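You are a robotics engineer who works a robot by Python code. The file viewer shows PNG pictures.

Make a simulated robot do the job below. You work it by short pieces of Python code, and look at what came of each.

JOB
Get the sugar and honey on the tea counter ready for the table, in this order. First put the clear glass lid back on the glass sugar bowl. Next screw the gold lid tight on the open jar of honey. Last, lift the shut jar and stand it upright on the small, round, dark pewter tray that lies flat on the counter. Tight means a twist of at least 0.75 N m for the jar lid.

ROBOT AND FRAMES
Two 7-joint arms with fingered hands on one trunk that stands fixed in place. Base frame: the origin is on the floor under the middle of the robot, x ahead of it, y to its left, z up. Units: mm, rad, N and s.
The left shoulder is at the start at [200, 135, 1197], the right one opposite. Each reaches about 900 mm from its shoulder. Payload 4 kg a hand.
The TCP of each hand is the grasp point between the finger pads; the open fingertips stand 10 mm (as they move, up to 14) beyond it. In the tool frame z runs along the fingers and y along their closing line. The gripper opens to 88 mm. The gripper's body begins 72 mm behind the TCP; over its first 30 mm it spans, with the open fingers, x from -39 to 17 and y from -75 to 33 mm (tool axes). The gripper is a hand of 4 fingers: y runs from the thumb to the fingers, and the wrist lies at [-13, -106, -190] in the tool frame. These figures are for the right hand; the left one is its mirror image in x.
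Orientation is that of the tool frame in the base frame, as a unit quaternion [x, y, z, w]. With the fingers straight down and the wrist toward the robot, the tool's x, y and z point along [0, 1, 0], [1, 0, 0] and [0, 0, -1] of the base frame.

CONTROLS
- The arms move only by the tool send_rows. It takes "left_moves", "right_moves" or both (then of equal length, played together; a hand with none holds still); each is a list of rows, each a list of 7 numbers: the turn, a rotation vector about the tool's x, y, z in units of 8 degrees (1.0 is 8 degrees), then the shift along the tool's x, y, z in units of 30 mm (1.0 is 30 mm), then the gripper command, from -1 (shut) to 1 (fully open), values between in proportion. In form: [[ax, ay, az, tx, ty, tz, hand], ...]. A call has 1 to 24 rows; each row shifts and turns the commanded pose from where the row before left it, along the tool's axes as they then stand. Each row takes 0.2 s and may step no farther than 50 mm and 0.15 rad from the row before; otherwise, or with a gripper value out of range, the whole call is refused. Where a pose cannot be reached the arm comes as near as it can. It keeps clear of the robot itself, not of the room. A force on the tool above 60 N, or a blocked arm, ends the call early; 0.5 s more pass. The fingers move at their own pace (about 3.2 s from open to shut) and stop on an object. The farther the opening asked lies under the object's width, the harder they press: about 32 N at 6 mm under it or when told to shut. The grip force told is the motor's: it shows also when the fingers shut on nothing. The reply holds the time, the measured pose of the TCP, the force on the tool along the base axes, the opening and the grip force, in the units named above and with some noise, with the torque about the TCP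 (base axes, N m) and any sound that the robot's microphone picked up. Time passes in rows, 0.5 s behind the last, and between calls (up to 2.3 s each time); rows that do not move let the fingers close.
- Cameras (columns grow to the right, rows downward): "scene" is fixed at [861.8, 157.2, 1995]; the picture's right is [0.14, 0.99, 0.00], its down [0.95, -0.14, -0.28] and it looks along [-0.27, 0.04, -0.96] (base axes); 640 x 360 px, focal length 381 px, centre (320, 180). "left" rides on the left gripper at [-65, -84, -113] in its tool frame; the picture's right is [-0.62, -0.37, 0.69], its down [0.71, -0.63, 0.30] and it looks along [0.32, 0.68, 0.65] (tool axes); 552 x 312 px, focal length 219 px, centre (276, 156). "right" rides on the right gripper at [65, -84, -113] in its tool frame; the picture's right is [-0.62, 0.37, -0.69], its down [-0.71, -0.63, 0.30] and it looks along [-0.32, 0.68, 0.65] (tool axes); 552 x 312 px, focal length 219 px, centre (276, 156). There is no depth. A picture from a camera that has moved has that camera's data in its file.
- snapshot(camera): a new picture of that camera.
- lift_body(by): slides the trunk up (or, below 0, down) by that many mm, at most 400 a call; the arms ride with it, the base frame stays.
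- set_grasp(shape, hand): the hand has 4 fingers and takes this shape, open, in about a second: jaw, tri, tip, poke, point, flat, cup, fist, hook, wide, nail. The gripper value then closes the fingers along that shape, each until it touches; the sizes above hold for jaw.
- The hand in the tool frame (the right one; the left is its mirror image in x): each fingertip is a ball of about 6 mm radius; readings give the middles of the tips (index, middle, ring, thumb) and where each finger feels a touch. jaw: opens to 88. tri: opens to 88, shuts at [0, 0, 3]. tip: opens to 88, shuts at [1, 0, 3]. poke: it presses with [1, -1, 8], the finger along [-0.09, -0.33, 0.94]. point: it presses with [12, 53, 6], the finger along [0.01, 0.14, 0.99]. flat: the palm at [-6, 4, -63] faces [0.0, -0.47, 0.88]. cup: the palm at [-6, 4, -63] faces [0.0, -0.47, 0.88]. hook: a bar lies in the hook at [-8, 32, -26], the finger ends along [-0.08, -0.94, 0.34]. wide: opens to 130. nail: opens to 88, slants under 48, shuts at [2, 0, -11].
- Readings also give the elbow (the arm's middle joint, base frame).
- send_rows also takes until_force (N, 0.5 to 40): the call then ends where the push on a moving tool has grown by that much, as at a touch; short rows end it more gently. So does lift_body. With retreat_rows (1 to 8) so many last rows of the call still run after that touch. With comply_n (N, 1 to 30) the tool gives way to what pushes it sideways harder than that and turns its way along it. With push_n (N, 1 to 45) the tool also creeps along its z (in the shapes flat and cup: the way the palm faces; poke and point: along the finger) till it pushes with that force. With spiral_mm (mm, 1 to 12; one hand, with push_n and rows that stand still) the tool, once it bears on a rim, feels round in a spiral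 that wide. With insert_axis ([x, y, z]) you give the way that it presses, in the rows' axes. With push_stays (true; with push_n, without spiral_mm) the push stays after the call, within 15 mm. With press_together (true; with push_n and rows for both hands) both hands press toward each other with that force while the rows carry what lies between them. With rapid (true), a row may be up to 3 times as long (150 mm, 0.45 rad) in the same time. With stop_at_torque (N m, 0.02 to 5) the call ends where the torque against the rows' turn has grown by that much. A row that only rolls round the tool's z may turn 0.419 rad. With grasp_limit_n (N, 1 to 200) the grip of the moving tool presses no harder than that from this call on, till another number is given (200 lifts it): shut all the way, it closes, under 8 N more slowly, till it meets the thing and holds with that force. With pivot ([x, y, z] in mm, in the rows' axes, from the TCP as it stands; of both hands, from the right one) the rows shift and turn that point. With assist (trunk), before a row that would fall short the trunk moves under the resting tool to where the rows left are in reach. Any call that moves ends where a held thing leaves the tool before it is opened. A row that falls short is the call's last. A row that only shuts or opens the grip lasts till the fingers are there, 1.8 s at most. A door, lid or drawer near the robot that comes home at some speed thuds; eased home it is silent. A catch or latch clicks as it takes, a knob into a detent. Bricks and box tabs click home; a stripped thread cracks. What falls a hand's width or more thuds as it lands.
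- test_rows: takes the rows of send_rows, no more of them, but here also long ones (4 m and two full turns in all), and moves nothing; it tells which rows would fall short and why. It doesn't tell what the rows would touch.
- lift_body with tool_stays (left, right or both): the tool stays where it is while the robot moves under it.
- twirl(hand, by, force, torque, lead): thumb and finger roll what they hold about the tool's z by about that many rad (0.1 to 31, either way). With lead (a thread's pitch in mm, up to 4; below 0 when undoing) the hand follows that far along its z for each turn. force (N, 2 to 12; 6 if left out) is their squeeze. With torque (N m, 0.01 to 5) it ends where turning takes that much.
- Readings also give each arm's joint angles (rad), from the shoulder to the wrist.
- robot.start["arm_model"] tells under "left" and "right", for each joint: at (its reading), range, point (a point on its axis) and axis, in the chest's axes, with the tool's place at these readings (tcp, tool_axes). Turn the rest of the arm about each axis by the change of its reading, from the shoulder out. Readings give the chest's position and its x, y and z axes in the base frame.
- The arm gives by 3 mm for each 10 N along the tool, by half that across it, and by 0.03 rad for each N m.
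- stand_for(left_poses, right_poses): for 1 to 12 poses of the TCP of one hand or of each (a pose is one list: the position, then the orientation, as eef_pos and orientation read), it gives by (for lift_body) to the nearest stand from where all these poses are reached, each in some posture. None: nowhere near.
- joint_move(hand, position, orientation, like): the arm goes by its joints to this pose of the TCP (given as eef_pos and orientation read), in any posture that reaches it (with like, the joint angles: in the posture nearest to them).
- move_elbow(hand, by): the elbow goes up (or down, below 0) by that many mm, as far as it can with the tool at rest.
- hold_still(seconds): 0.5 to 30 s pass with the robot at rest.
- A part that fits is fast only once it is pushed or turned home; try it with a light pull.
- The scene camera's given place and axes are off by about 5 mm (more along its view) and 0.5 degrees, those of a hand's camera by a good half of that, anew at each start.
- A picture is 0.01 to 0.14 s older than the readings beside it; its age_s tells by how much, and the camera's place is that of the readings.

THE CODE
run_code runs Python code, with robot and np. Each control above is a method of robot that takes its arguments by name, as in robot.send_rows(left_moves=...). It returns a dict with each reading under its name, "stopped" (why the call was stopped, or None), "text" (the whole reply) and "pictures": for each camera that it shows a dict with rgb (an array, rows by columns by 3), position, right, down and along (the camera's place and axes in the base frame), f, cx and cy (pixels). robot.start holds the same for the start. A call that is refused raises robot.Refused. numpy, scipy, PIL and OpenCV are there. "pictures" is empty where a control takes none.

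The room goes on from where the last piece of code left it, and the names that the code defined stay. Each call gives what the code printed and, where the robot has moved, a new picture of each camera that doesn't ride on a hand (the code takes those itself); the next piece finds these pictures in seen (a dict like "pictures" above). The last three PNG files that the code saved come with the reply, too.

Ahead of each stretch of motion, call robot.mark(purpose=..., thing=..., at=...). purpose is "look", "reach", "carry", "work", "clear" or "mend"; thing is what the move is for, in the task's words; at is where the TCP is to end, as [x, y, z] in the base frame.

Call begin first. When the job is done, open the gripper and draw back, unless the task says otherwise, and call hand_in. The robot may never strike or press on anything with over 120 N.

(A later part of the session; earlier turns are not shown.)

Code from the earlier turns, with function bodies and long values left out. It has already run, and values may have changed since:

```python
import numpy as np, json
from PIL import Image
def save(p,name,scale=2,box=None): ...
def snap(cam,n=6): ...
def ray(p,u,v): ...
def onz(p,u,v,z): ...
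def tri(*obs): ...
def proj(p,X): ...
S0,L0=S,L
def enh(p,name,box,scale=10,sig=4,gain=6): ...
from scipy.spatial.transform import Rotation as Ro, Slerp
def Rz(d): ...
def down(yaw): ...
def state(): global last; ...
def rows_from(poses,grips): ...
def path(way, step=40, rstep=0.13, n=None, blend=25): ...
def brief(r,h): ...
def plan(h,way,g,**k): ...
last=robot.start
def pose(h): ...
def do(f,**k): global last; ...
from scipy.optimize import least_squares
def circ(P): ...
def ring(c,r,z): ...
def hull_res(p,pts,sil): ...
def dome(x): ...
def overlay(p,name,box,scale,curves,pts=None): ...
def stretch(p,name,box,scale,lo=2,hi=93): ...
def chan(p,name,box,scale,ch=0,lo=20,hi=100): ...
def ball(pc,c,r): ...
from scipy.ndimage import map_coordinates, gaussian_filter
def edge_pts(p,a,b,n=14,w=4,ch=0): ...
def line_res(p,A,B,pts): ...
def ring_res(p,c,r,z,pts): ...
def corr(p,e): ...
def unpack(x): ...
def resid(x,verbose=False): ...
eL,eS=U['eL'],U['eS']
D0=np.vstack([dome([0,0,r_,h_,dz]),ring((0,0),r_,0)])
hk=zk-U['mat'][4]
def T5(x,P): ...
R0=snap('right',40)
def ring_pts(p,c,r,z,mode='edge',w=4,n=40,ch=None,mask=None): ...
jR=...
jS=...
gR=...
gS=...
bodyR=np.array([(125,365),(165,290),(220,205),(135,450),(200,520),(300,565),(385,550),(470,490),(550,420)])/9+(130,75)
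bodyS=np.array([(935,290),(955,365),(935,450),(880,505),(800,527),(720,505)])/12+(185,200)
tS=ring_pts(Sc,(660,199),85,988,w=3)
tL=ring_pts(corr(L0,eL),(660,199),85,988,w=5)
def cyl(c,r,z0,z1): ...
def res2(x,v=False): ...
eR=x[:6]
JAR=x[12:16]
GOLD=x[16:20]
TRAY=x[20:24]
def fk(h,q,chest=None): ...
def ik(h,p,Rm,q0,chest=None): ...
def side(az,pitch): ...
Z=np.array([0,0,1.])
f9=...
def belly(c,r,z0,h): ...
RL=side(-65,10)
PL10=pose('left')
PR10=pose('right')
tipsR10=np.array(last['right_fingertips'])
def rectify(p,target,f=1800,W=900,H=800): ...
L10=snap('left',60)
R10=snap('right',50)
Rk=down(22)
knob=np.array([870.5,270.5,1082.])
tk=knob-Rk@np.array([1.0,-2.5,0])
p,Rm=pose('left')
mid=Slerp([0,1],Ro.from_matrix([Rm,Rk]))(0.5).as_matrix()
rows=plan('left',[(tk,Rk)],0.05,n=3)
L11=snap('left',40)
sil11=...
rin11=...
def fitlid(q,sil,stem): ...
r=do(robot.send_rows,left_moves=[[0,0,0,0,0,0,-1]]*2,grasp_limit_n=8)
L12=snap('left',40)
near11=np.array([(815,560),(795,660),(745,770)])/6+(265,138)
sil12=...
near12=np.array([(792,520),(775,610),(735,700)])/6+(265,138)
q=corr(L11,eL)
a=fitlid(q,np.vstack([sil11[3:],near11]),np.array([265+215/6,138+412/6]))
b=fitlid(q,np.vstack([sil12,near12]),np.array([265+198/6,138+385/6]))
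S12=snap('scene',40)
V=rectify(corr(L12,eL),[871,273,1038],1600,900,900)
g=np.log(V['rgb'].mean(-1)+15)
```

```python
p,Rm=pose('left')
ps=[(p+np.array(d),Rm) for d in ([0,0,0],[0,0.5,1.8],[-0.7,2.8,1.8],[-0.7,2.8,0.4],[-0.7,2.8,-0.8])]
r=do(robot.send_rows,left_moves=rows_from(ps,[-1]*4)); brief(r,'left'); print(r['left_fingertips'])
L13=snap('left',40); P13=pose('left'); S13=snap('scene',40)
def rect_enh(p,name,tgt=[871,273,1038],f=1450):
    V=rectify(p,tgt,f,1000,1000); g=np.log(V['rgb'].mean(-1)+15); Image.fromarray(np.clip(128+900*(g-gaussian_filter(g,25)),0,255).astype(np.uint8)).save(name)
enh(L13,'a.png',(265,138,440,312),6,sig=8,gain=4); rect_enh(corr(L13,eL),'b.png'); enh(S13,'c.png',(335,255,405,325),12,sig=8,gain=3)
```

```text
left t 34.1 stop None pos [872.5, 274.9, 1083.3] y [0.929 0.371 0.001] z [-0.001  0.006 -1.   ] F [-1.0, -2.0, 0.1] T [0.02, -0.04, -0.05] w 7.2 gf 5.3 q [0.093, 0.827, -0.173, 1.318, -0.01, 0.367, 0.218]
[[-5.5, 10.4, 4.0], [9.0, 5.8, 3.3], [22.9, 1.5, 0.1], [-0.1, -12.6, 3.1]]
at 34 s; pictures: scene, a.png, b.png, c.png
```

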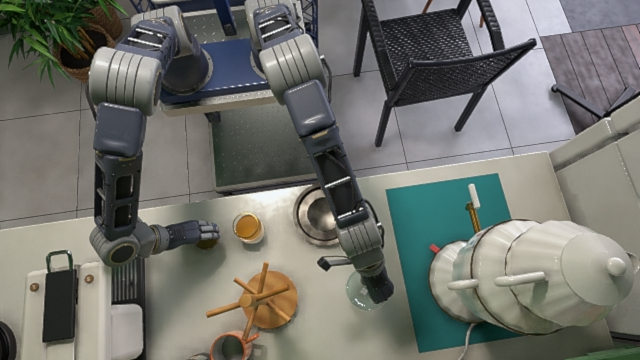

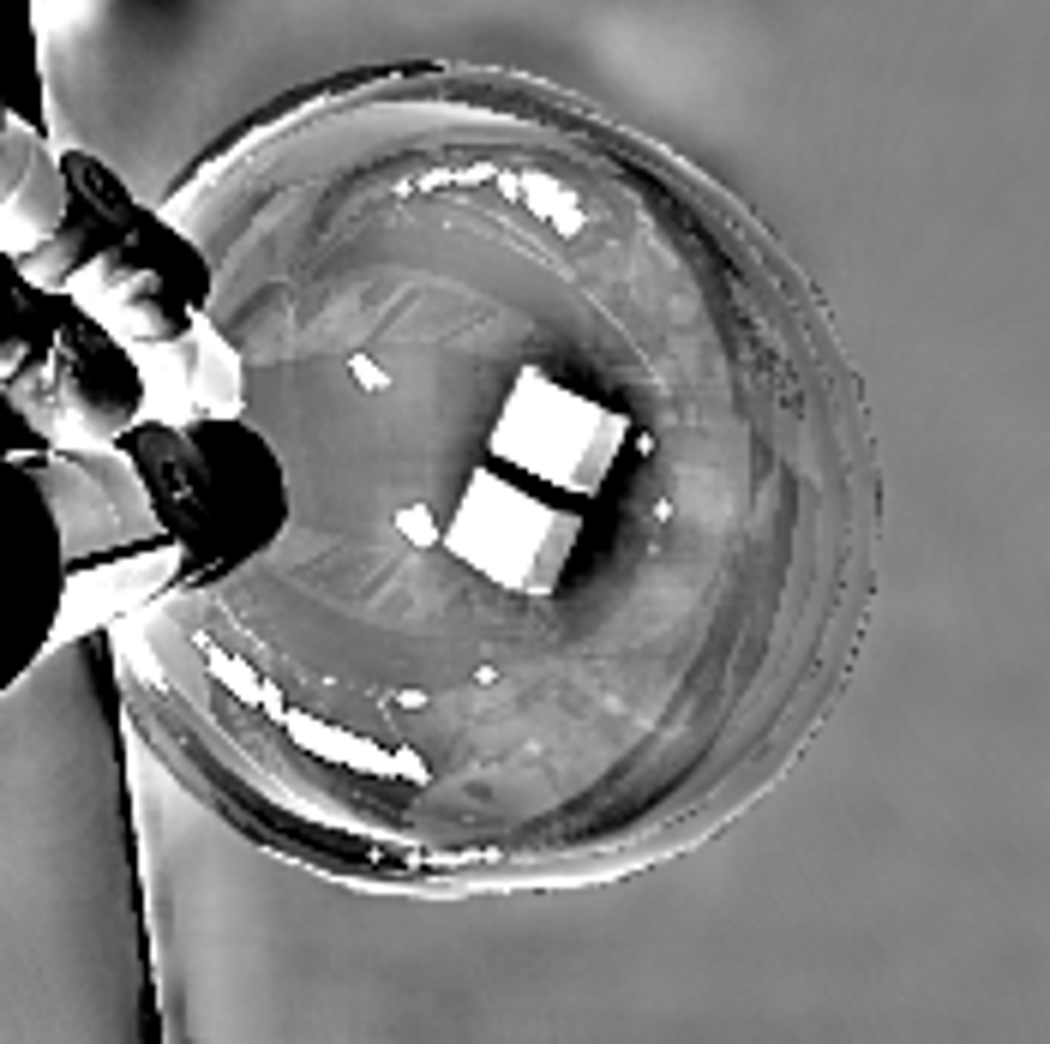

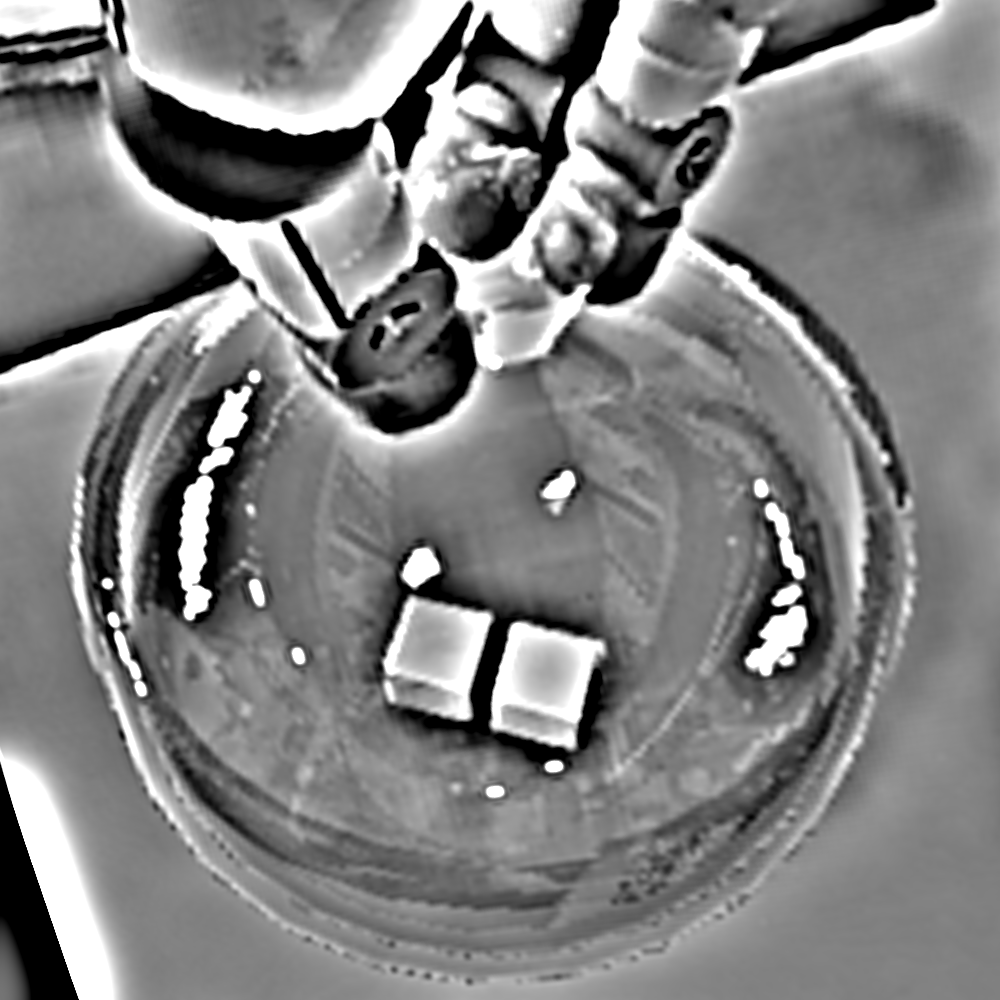

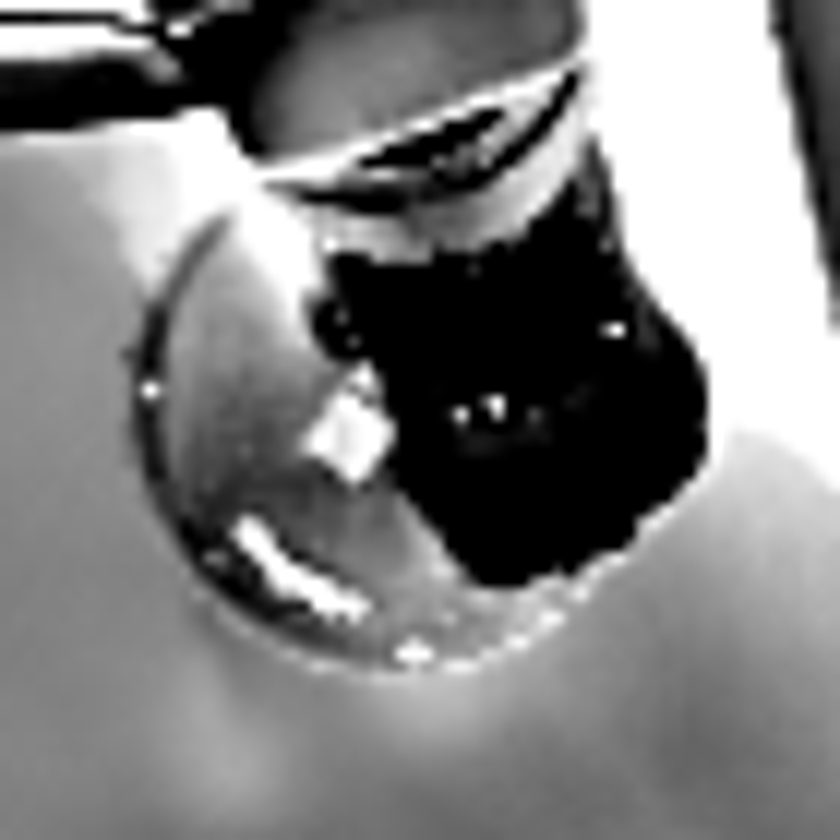

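```python
p,Rm=pose('left')
robot.mark(purpose='clear',thing='clear glass lid',at=[float(v) for v in (p+[-3,-3,45]).round()])
r=do(robot.send_rows,left_moves=[[0,0,0,0,0,0,0.05]]); brief(r,'left'); print(r['left_fingertips'])
L14=snap('left',40); S14=snap('scene',40)
enh(L14,'a.png',(265,138,440,312),6,sig=8,gain=4); rect_enh(corr(L14,eL),'b.png'); enh(S14,'c.png',(335,255,405,325),12,sig=8,gain=3)
```

```text
left t 35.5 stop None pos [872.7, 275.1, 1082.8] y [0.929 0.371 0.001] z [-0.001  0.006 -1.   ] F [0.1, -0.3, -0.2] T [0.03, -0.04, 0.02] w 44.9 gf 0.0 q [0.093, 0.829, -0.173, 1.316, -0.01, 0.367, 0.218]
[[-4.9, 28.9, 3.9], [8.9, 28.7, 3.2], [23.5, 29.4, -0.6], [-0.3, -29.8, 1.7]]
at 36 s; pictures: scene, a.png, b.png, c.png
```

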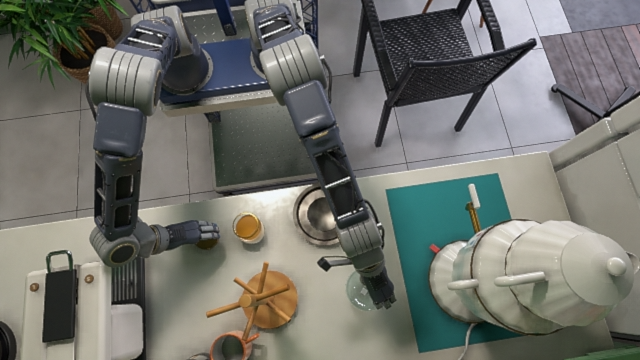

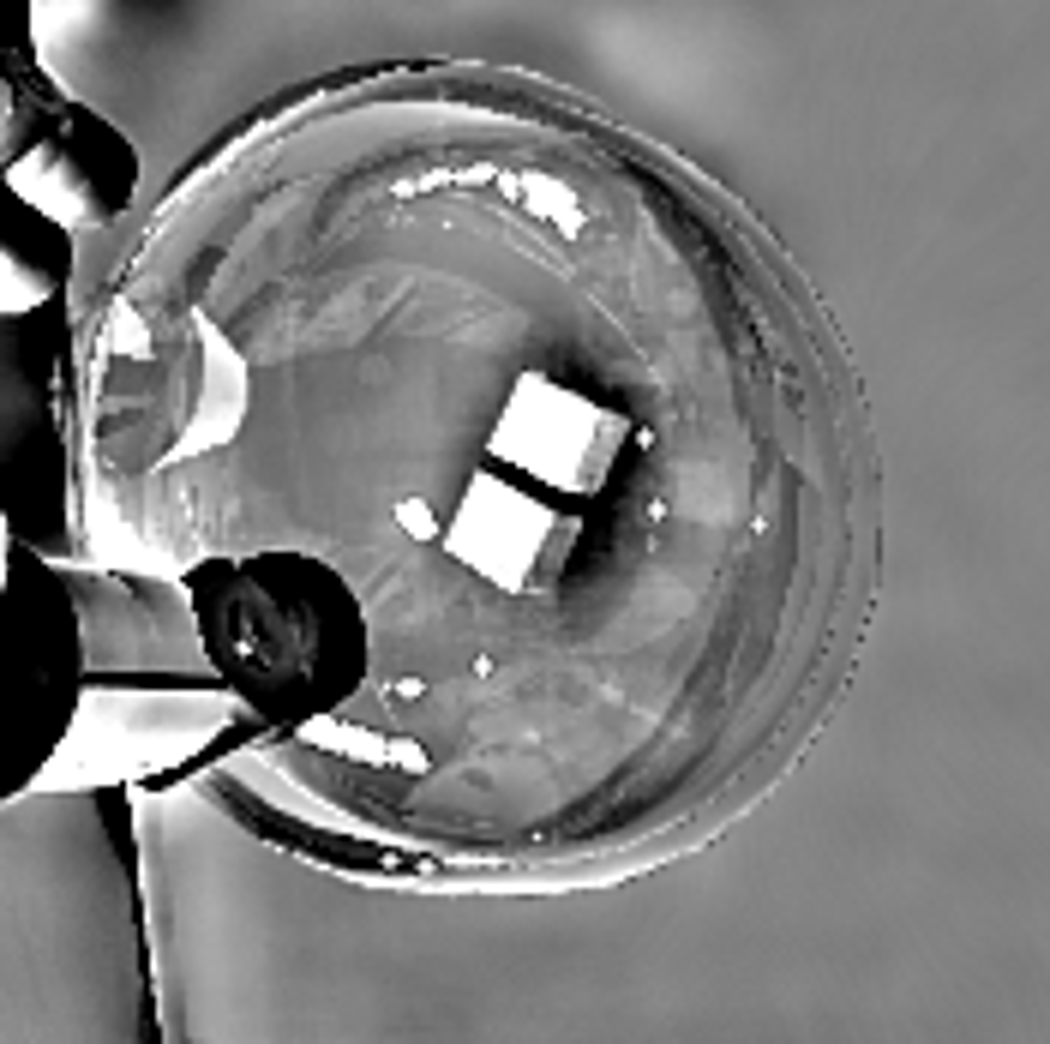

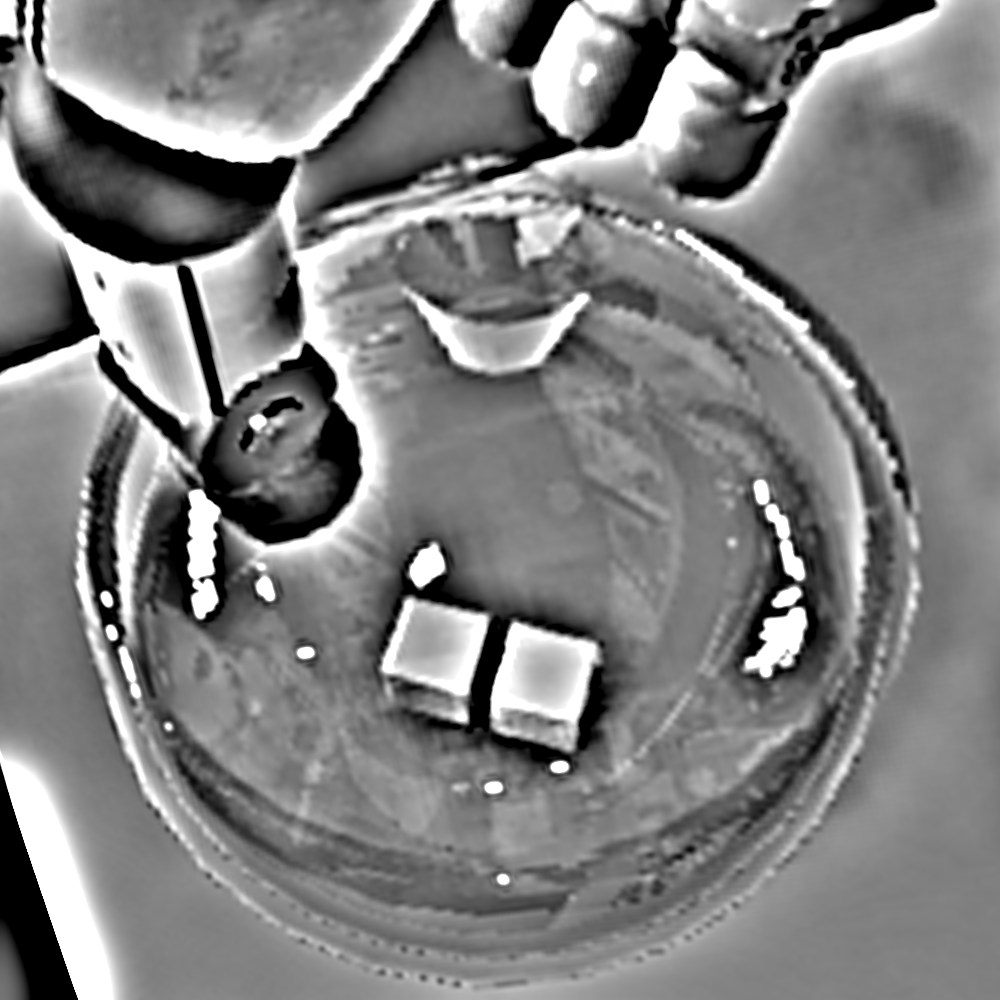

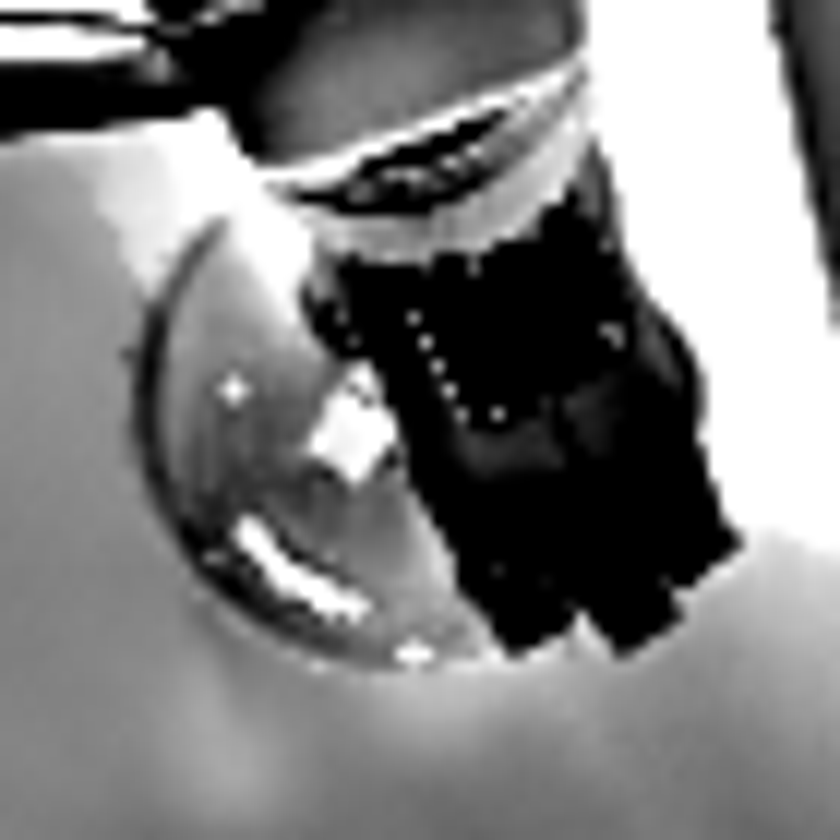

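```python
cur=[ring(JAR[:2],JAR[3],JAR[2]),ring(GOLD[:2],GOLD[3],GOLD[2]),ring(GOLD[:2],GOLD[3],978),ring(JAR[:2],35,978)]
overlay(corr(L10,eL),'a.png',(270,150,445,312),6,cur); overlay(corr(R10,eR),'b.png',(175,70,365,285),5,cur)
p,Rm=PR10; overlay(R10,'c.png',(180,120,330,285),6,[ball(R10,p+Rm@t,6) for t in tipsR10])
```

```text
at 36 s; pictures: a.png, b.png, c.png
```

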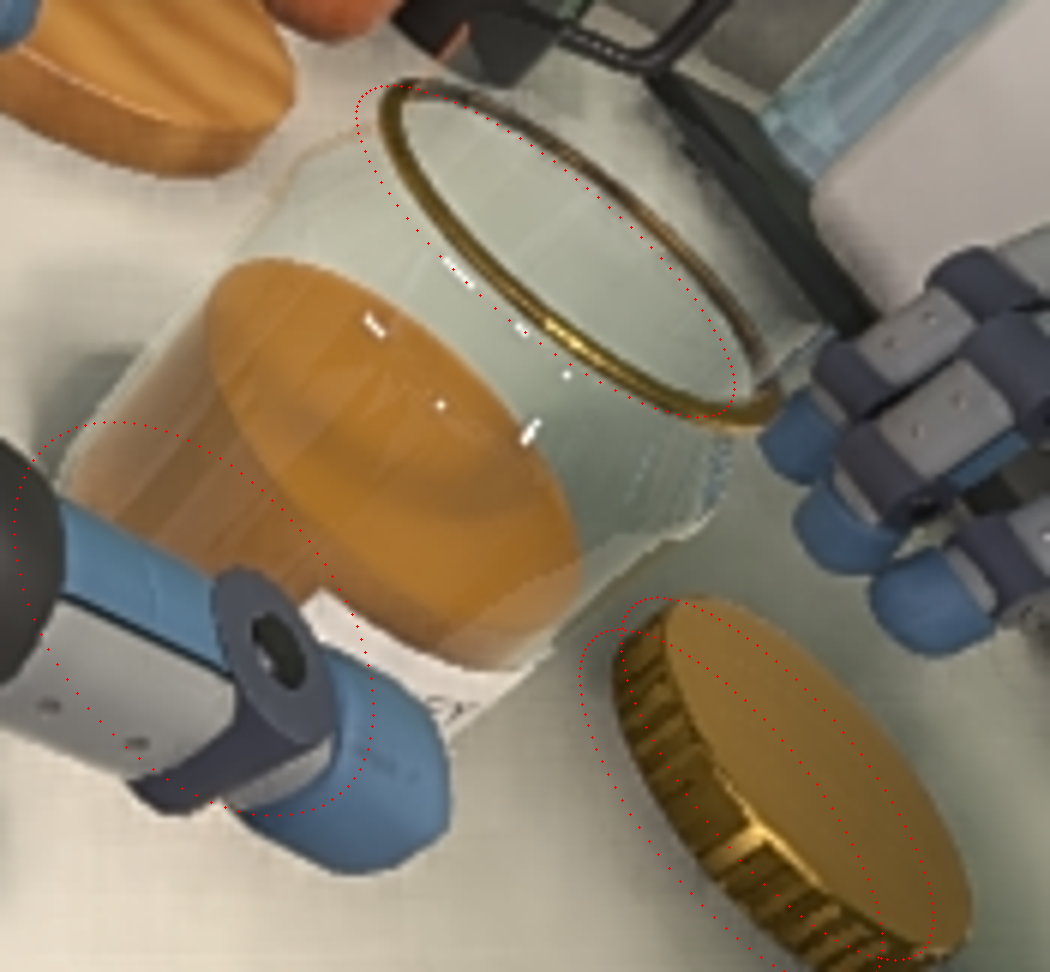

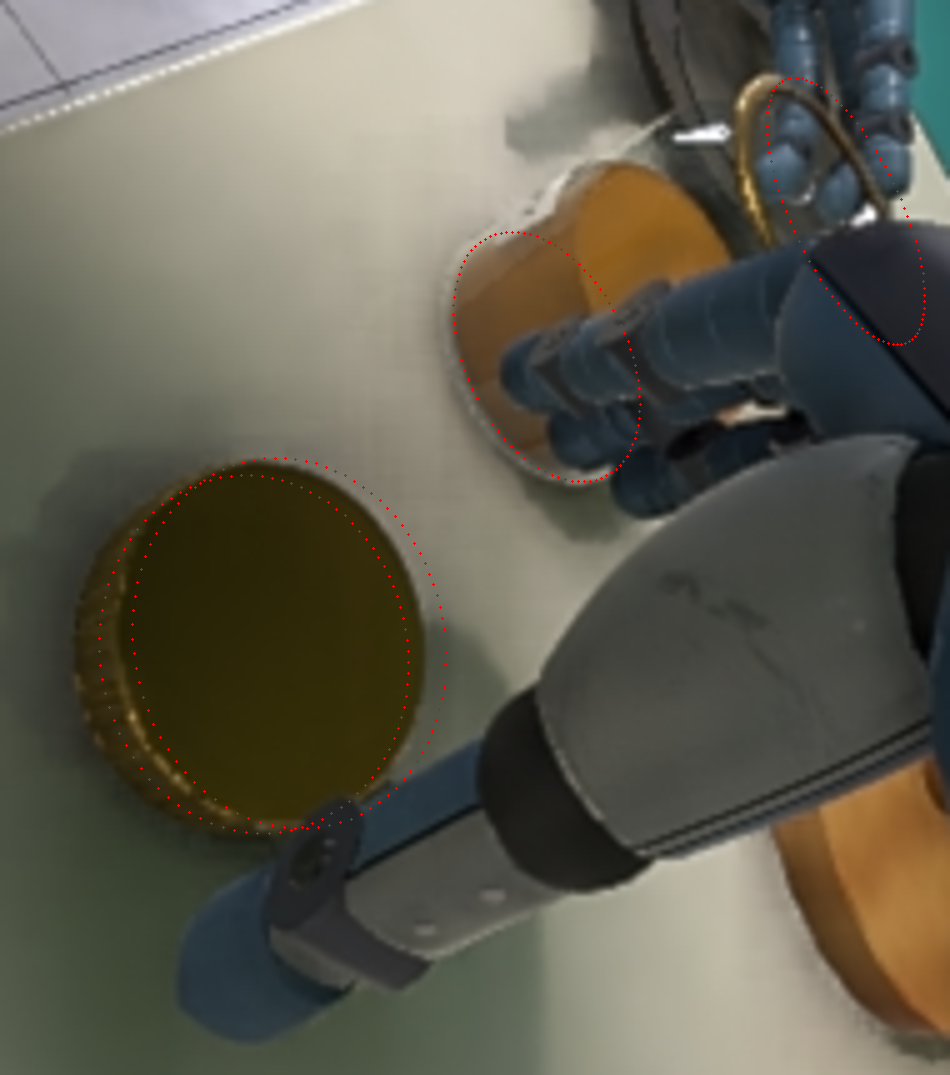

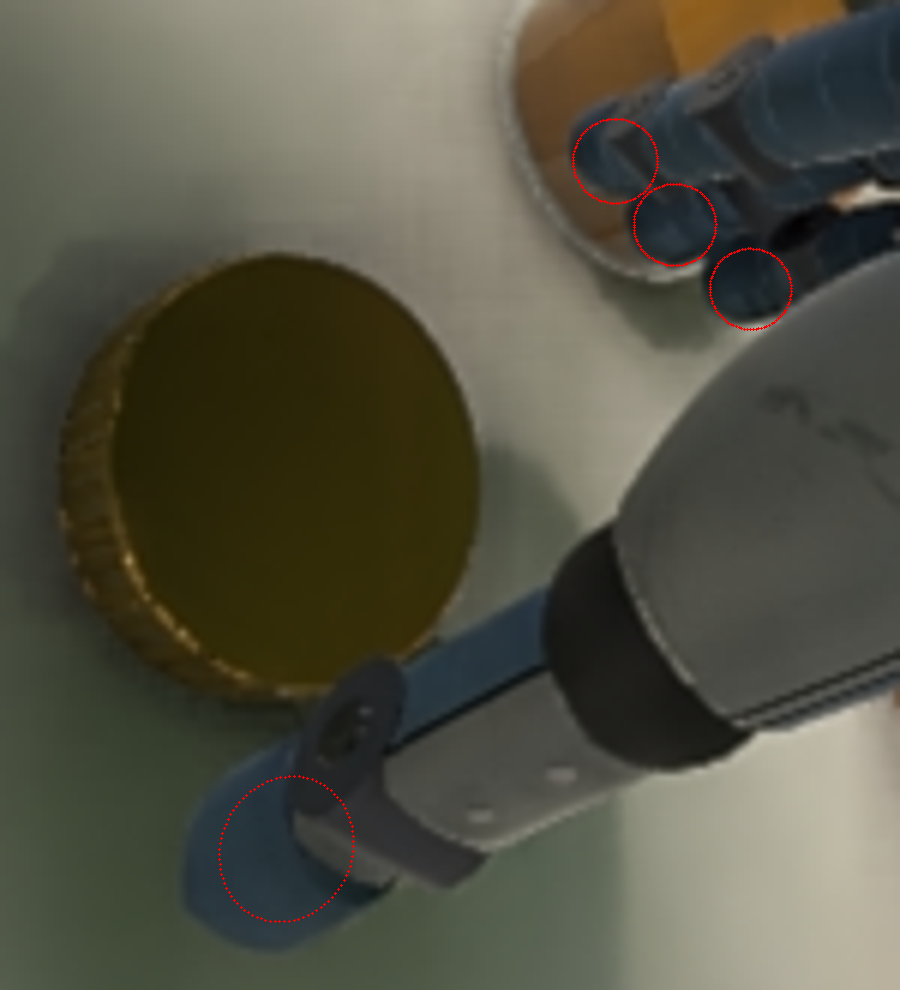

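```python
tipsL10=np.array([[-5.2, 49.8, 2.5], [8.4, 49.4, 2.3], [22.9, 44.3, 1.0], [0.5, -50.1, 0.9]])
WL=PL10[0]+tipsL10@PL10[1].T; WR=PR10[0]+tipsR10@PR10[1].T
q=corr(L10,eL)
overlay(q,'a.png',(220,125,370,305),6,[ball(q,t,6) for t in WL])
overlay(q,'b.png',(385,200,505,280),9,[ball(q,t,6) for t in WR])
overlay(R10,'c.png',(285,30,375,125),10,[ball(R10,t,6) for t in WL])
```

```text
at 36 s; pictures: a.png, b.png, c.png
```

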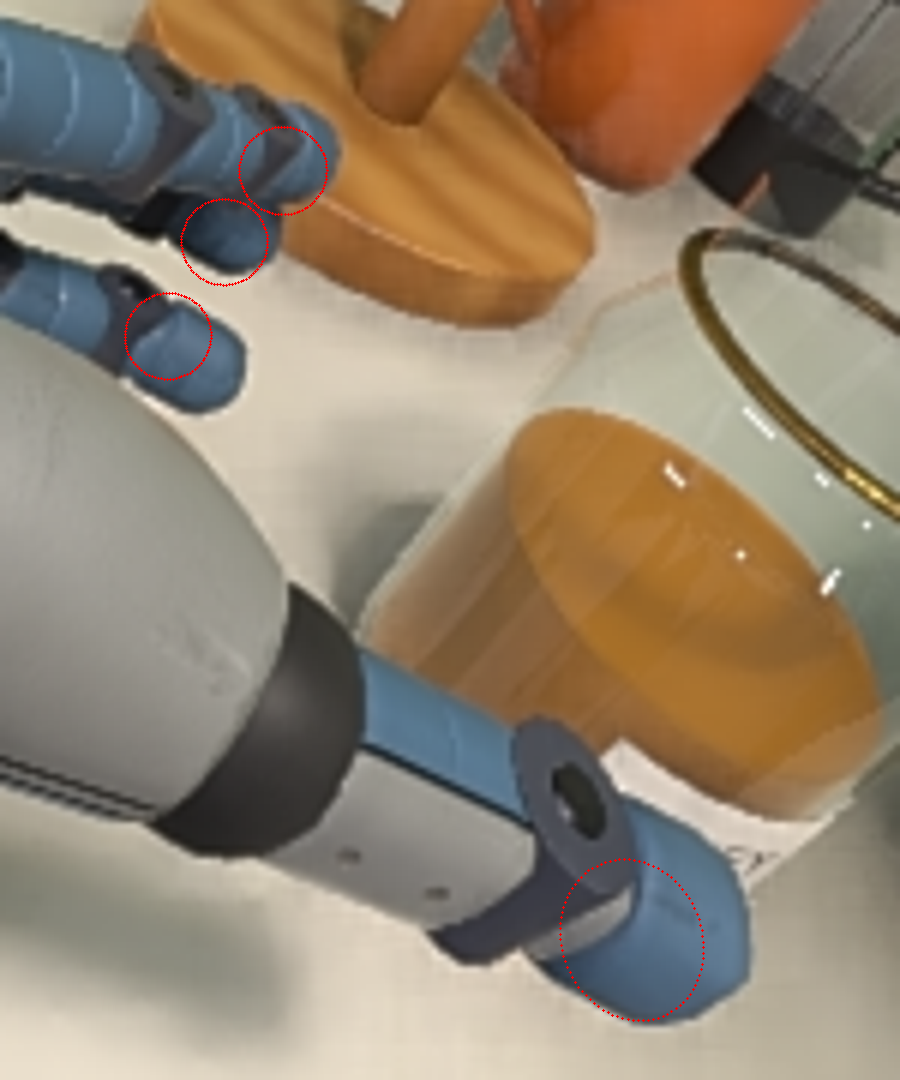

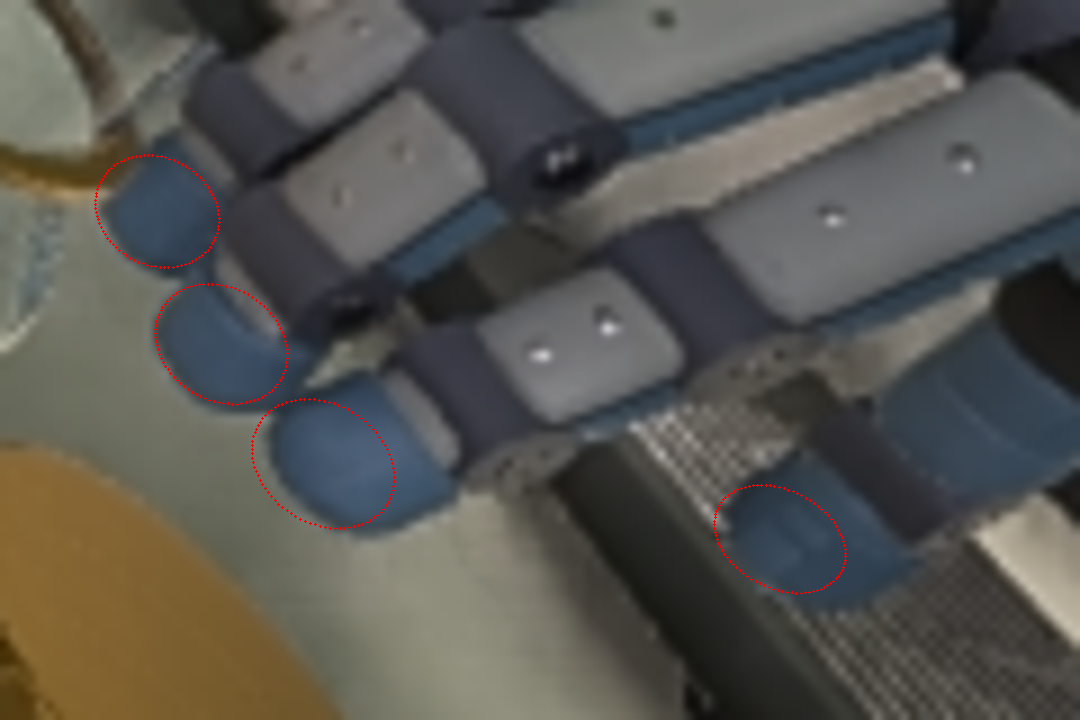

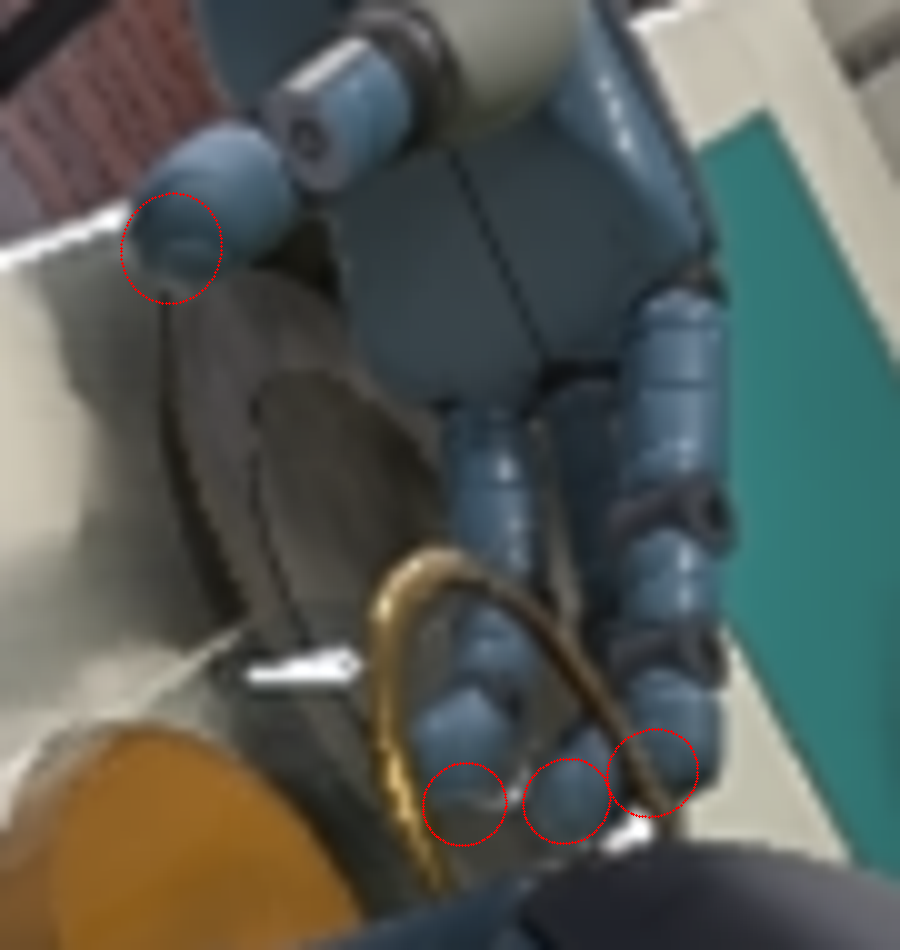

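```python
jL10=np.array([(388,115),(410,85),(470,100),(550,142),(630,205),(700,272),(750,340),(772,395),(740,417),(680,405),(610,365),(530,310),(460,240),(410,175)])/6+(270,150)
jR10=np.array([(435,565),(390,600),(385,690),(400,780),(435,880),(500,595),(570,665),(630,745),(670,820)])/10+(285,30)
gL10=np.array([(612,680),(625,645),(680,600),(720,598),(790,638),(870,718),(935,810),(970,895),(965,940),(620,730),(660,810),(730,895),(810,965)])/6+(270,150)
gL10t=np.array([(665,640),(690,725),(755,820),(830,900),(900,945)])/6+(270,150)
gR10=np.array([(58,480),(72,390),(125,320),(200,268),(280,252),(360,275),(430,340),(470,420),(481,500),(465,585),(70,560),(115,635),(185,688),(260,705)])/6+(180,120)
gR10t=np.array([(125,350),(112,460),(130,560),(185,640),(250,685)])/6+(180,120)
bL10=np.array([(62,465),(150,345),(240,240),(460,735),(550,655),(640,560)])/6+(270,150)
bR10=np.array([(445,290),(452,370),(495,440),(570,487),(470,235),(620,145)])/5+(175,70)
ownL=np.array([(293,152),(233,227),(660,935)])/6+(220,125); LseesR=np.array([(345,468),(225,348),(165,218),(800,552)])/9+(385,200)
RseesL=np.array([(670,750),(572,792),(180,235)])/10+(285,30); ownR=np.array([(615,147),(673,217),(750,275),(270,860)])/6+(180,120)
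def gcap(g,zc): return np.vstack([ring(g[:2],g[3],zc),ring(g[:2],g[3],g[2]-1.2),ring(g[:2],g[3]-1.2,g[2])])
def res3(x,v=False):
    eR_,eL_,eS_=x[:6],x[6:12],x[12:18]; j=x[18:22]; g=x[22:26]; t=x[26:30]; rb,zc=x[30:32]; dL=x[32:35]; rL=x[35:38]; rR=x[38:41]; d0=x[41:47]; dl0=x[47:53]
    q0=corr(R0,eR_+d0); s=corr(S0,eS_); qr=corr(R10,eR_+np.r_[0,0,0,rR]); ql=corr(L10,eL_+np.r_[0,0,0,rL]); ql['position']=ql['position']+dL
    body=cyl(j[:2],rb,zc+2,j[2]-18); wt=np.array([1,1,1,.4])[:,None]
    out=[ring_res(q0,j[:2],j[3],j[2],jR)/.7,ring_res(s,j[:2],j[3],j[2],jS)/.7,ring_res(ql,j[:2],j[3],j[2],jL10)/.7,ring_res(qr,j[:2],j[3],j[2],jR10)/.7,
     hull_res(q0,gcap(g,zc),gR),hull_res(s,gcap(g,zc),gS),hull_res(ql,gcap(g,zc),gL10)/.7,hull_res(qr,gcap(g,zc),gR10)/.7,ring_res(ql,g[:2],g[3]-.6,g[2]-.5,gL10t),ring_res(qr,g[:2],g[3]-.6,g[2]-.5,gR10t),
     ring_res(s,t[:2],t[3],t[2],tS),ring_res(corr(L0,eL_+dl0),t[:2],t[3],t[2],tL),
     hull_res(q0,body,bodyR),hull_res(s,body,bodyS),hull_res(ql,body,bL10),hull_res(qr,body,bR10),
     ((proj(corr(L10,eL_),WL[[0,1,3]])-ownL)*wt[1:]).ravel()/1.5,((proj(corr(R10,eR_),WR)-ownR)*wt).ravel()/1.5,((proj(ql,WR)-LseesR)*wt).ravel()/1.5,((proj(qr,WL[[0,1,3]]+dL)-RseesL)*wt[1:]).ravel()/1.5,
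     eR_/[2.7,2.7,6,.27,.27,.27],(eL_-eL[:6])/[1.2,1.2,2.5,.2,.2,.2],(eS_-eS[:6])/[3,3,5,.2,.2,.25],dL/1.5,rL/.2,rR/.2,d0/[1,1,1,.2,.2,.2],dl0/[1,1,1,.2,.2,.2],np.array([zc-977])/3]
    if v: print([round(float(np.median(np.abs(o))),1) for o in out])
    return np.concatenate(out)
f3=least_squares(res3,np.r_[np.zeros(6),eL[:6],eS[:6],JAR,GOLD,TRAY,35,978,np.zeros(21)],loss='soft_l1'); res3(f3.x,True)
x=f3.x; sd=np.sqrt(np.diag(np.linalg.inv(f3.jac.T@f3.jac)))
for nm,a,b in (('eR',0,6),('eL',6,12),('eS',12,18),('jar',18,22),('gold',22,26),('tray',26,30),('rb zc',30,32),('dL',32,41)): print(nm,x[a:b].round(2),sd[a:b].round(1))
eR,eL2,eS2=x[:6],x[6:12],x[12:18]; JAR,GOLD,TRAY=x[18:22],x[22:26],x[26:30]; RB,ZC=x[30:32]; dL=x[32:35]; rL=x[35:38]; rR=x[38:41]
V=rectify(corr(L10,eL2),[680,2,1025],1300,900,900); overlay(V,'a.png',(0,0,900,900),1,[np.array([[*(JAR[:2]-dL[:2]+s*RB*V['right'][:2]),z] for z in range(980,1071,10) for s in(-1,1)])])
```

```text
[0.2, 0.2, 0.3, 0.4, 0.2, 0.1, 0.4, 0.3, 0.4, 0.5, 0.3, 0.2, 0.4, 0.3, 0.7, 0.3, 0.6, 0.2, 0.2, 0.3, 0.4, 0.3, 0.2, 0.4, 0.0, 0.2, 0.5, 0.4, 1.4]
eR [ 0.72  1.4   1.87 -0.11 -0.12 -0.04] [1.  1.1 1.6 0.2 0.2 0.2]
eL [-0.75 -0.36  8.42 -0.04  0.11  0.28] [0.9 1.  1.4 0.2 0.2 0.2]
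eS [ 1.04  0.29 -5.49  0.27  0.06  0.34] [2.3 2.5 4.8 0.1 0.1 0.2]
jar [ 680.54   -0.29 1067.08   30.62] [0.8 0.9 0.8 0.3]
gold [ 680.37 -119.68  995.     32.33] [0.7 1.  0.9 0.3]
tray [664.34 199.11 990.35  85.57] [1.4 1.4 4.  0.6]
rb zc [ 35.27 981.17] [0.4 1. ]
dL [ 0.58  0.95  0.3   0.1  -0.01 -0.    0.03  0.05  0.06] [1.1 1.2 1.  0.2 0.2 0.2 0.2 0.2 0.2]
at 36 s; pictures: a.png
```

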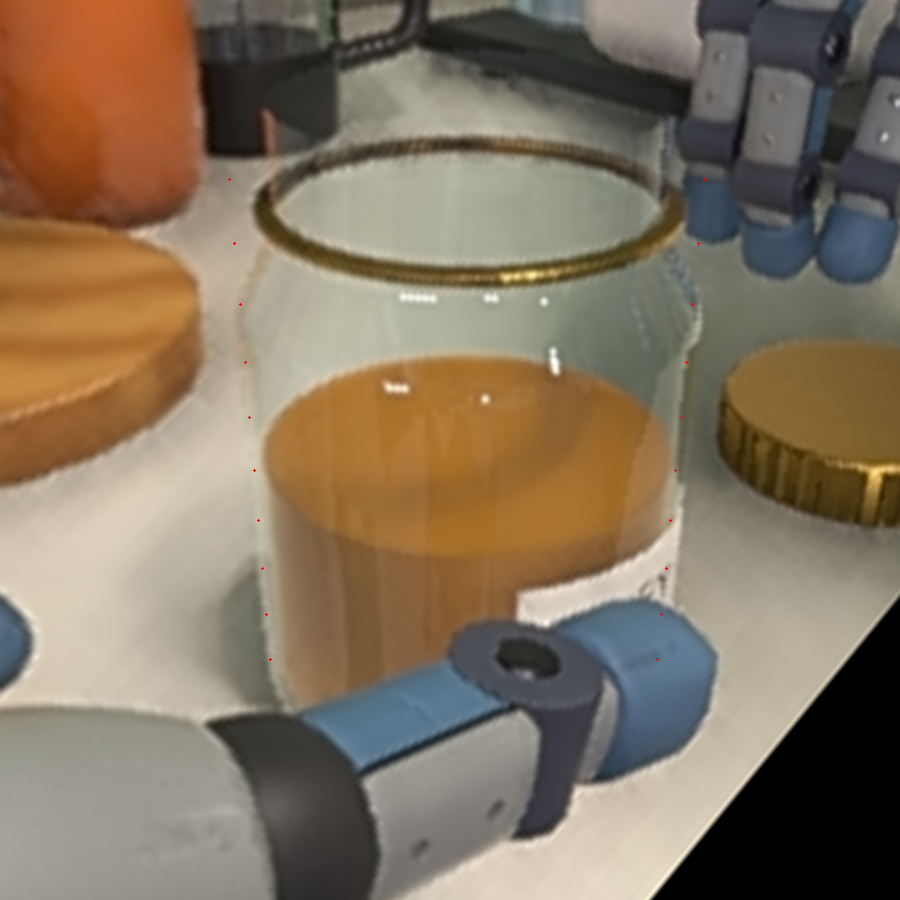

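```python
V=rectify(corr(L10,eL2),[680,-1,1068],2400,1000,700); g=np.log(V['rgb'].mean(-1)+15); V2=dict(V); V2['rgb']=np.repeat(np.clip(128+800*(g-gaussian_filter(g,20)),0,255)[...,None],3,-1)
save(V2,'a.png',1); overlay(V,'b.png',(0,0,1000,700),1,[ring(JAR[:2]-dL[:2],29,1080)])
def cmd_pose(h):
    def T(row):
        r=robot.test_rows(**{h+'_moves':[row]}); k=[k for k in r if 'fingertips at' in k]; return np.array(r[k[0]]).mean(0)
    ax=[];c=[]
    for i in range(3):
        e=np.zeros(7); e[3+i]=60; a=T(list(e)); b=T(list(-e)); ax.append((a-b)/3600); c.append((a+b)/2)
    U_,_,V_=np.linalg.svd(np.array(ax).T); M=U_@V_
    return np.mean(c,0)-M@np.mean(last[h+'_fingertips'],0),M
for h in ('left','right'):
    try:
        c_,M=cmd_pose(h); print(c_.round(1),pose(h)[0],Ro.from_matrix(M@pose(h)[1].T).as_rotvec().round(4))
    except Exception as e: print('err',e)
```

```text
err 60.0 is not a number from -50 to 50
err 60.0 is not a number from -50 to 50
at 36 s; pictures: a.png, b.png
```

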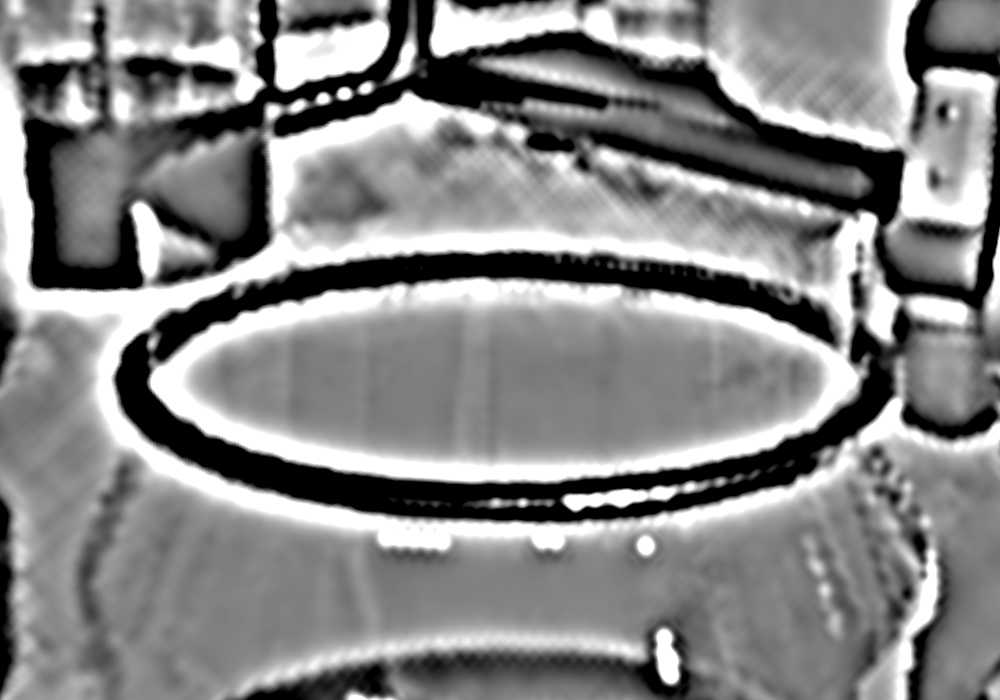

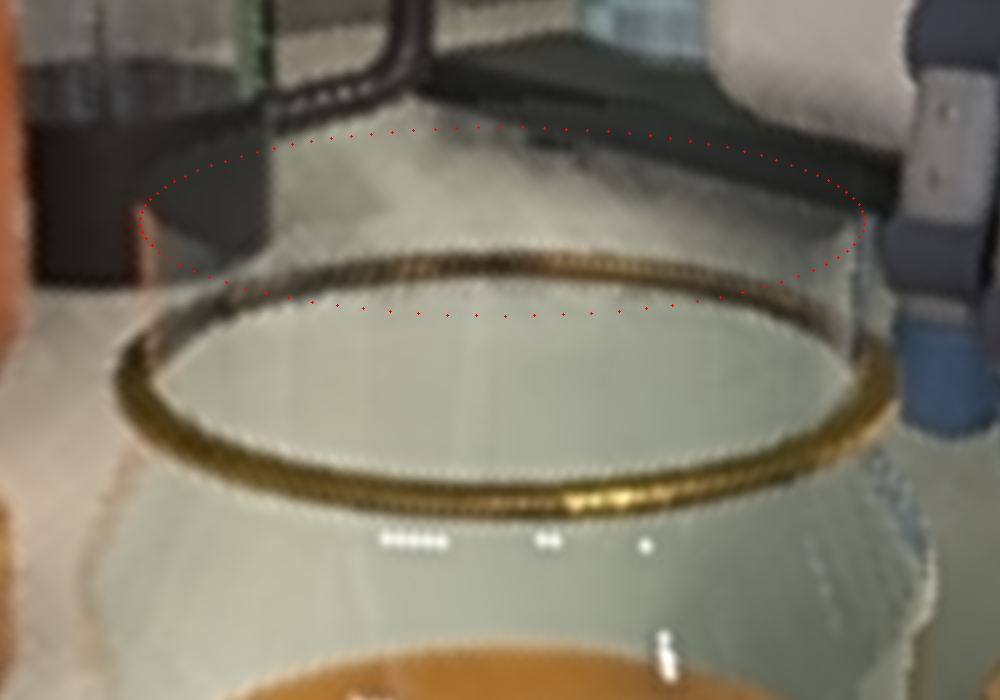

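```python
def cmd_pose(h):
    def T(row):
        r=robot.test_rows(**{h+'_moves':[row]}); k=[k for k in r if 'fingertips at' in k]; return np.array(r[k[0]]).mean(0)
    ax=[];c=[]
    for i in range(3):
        e=np.zeros(7); e[3+i]=40; a=T([float(v) for v in e]); b=T([float(v) for v in -e]); ax.append((a-b)/2400); c.append((a+b)/2)
    U_,_,V_=np.linalg.svd(np.array(ax).T); M=U_@V_
    return np.mean(c,0)-M@np.mean(last[h+'_fingertips'],0),M
import time
for h in ('left','right'):
    try:
        t0=time.time(); c_,M=cmd_pose(h); print(c_.round(1),pose(h)[0],Ro.from_matrix(M@pose(h)[1].T).as_rotvec().round(4),time.time()-t0)
    except Exception as e: print('err',repr(e))
```

```text
[ 872.7  273.7 1082.3] [ 872.7  275.1 1082.8] [-0.002  -0.0019  0.0025] 7.25760555267334
[ 678.8 -130.  1045.1] [ 679.5 -128.9 1045.6] [-0.0014 -0.0024  0.0011] 7.435180425643921
at 36 s; pictures: scene
```

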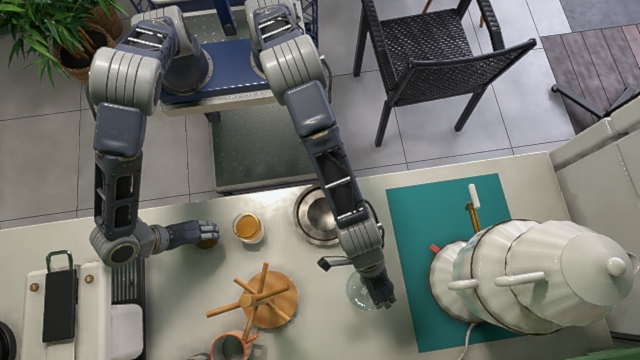

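```python
def plan(h,way,g,start=None,**k):
    ps=path([start or cmd_pose(h)]+[(np.array(p,float),Rm) for p,Rm in way],**k)
    gs=g if hasattr(g,'__len__') else [g]*(len(ps)-1)
    return rows_from(ps,gs)
J=np.r_[JAR[:2],0]; G=np.r_[GOLD[:2],0]
GL=J-np.r_[dL[:2],0]+1025*Z+2*RL[:,2]; preL=GL-62*RL[:,2]+6*Z
RG=down(112); GR=G+990.3*Z+4.5*RG[:,0]
cl=cmd_pose('left'); p,Rm=cl; mid=Slerp([0,1],Ro.from_matrix([Rm,RL]))(0.5).as_matrix()
lrows=plan('left',[(p+[-2,0,42],Rm),([735,215,1115],mid),(preL,RL)],1,start=cl,step=30,rstep=0.135,blend=12)
robot.mark(purpose='reach',thing='open jar of honey and gold lid',at=[float(v) for v in GL.round()])
r=do(robot.send_rows,left_moves=lrows); brief(r,'left'); print(preL)
L15=snap('left',20)
if r['stopped'] is None and np.linalg.norm(pose('left')[0]-preL)<3.5 and r['left_gripper_width']>85:
    lrows=plan('left',[(GL-35*RL[:,2],RL),(GL,RL)],1,n=7,step=12,blend=8); rrows=plan('right',[(GR+28*Z,RG),(GR+4*Z,RG)],1,n=7,step=10,rstep=.1,blend=6)
    r=do(robot.send_rows,left_moves=lrows,right_moves=rrows); brief(r,'left'); brief(r,'right'); print(GL,GR)
L16=snap('left',15); R16=snap('right',15)
save(rectify(corr(L15,eL2),[871,273,1030],2200),'a.png',1); save(L16,'b.png'); save(R16,'c.png')
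```

```text
left t 38.9 stop None pos [654.5, 53.1, 1040.8] y [ 0.906  0.423 -0.002] z [ 0.416 -0.893 -0.173] F [1.1, 0.4, 0.4] T [0.01, 0.04, 0.05] w 83.5 gf 0.1 q [1.29, 1.777, 1.175, 2.424, -0.33, -0.71, -0.122]
[ 654.98692772   52.30675126 1041.41889066]
at 39 s; pictures: scene, a.png, b.png, c.png
```

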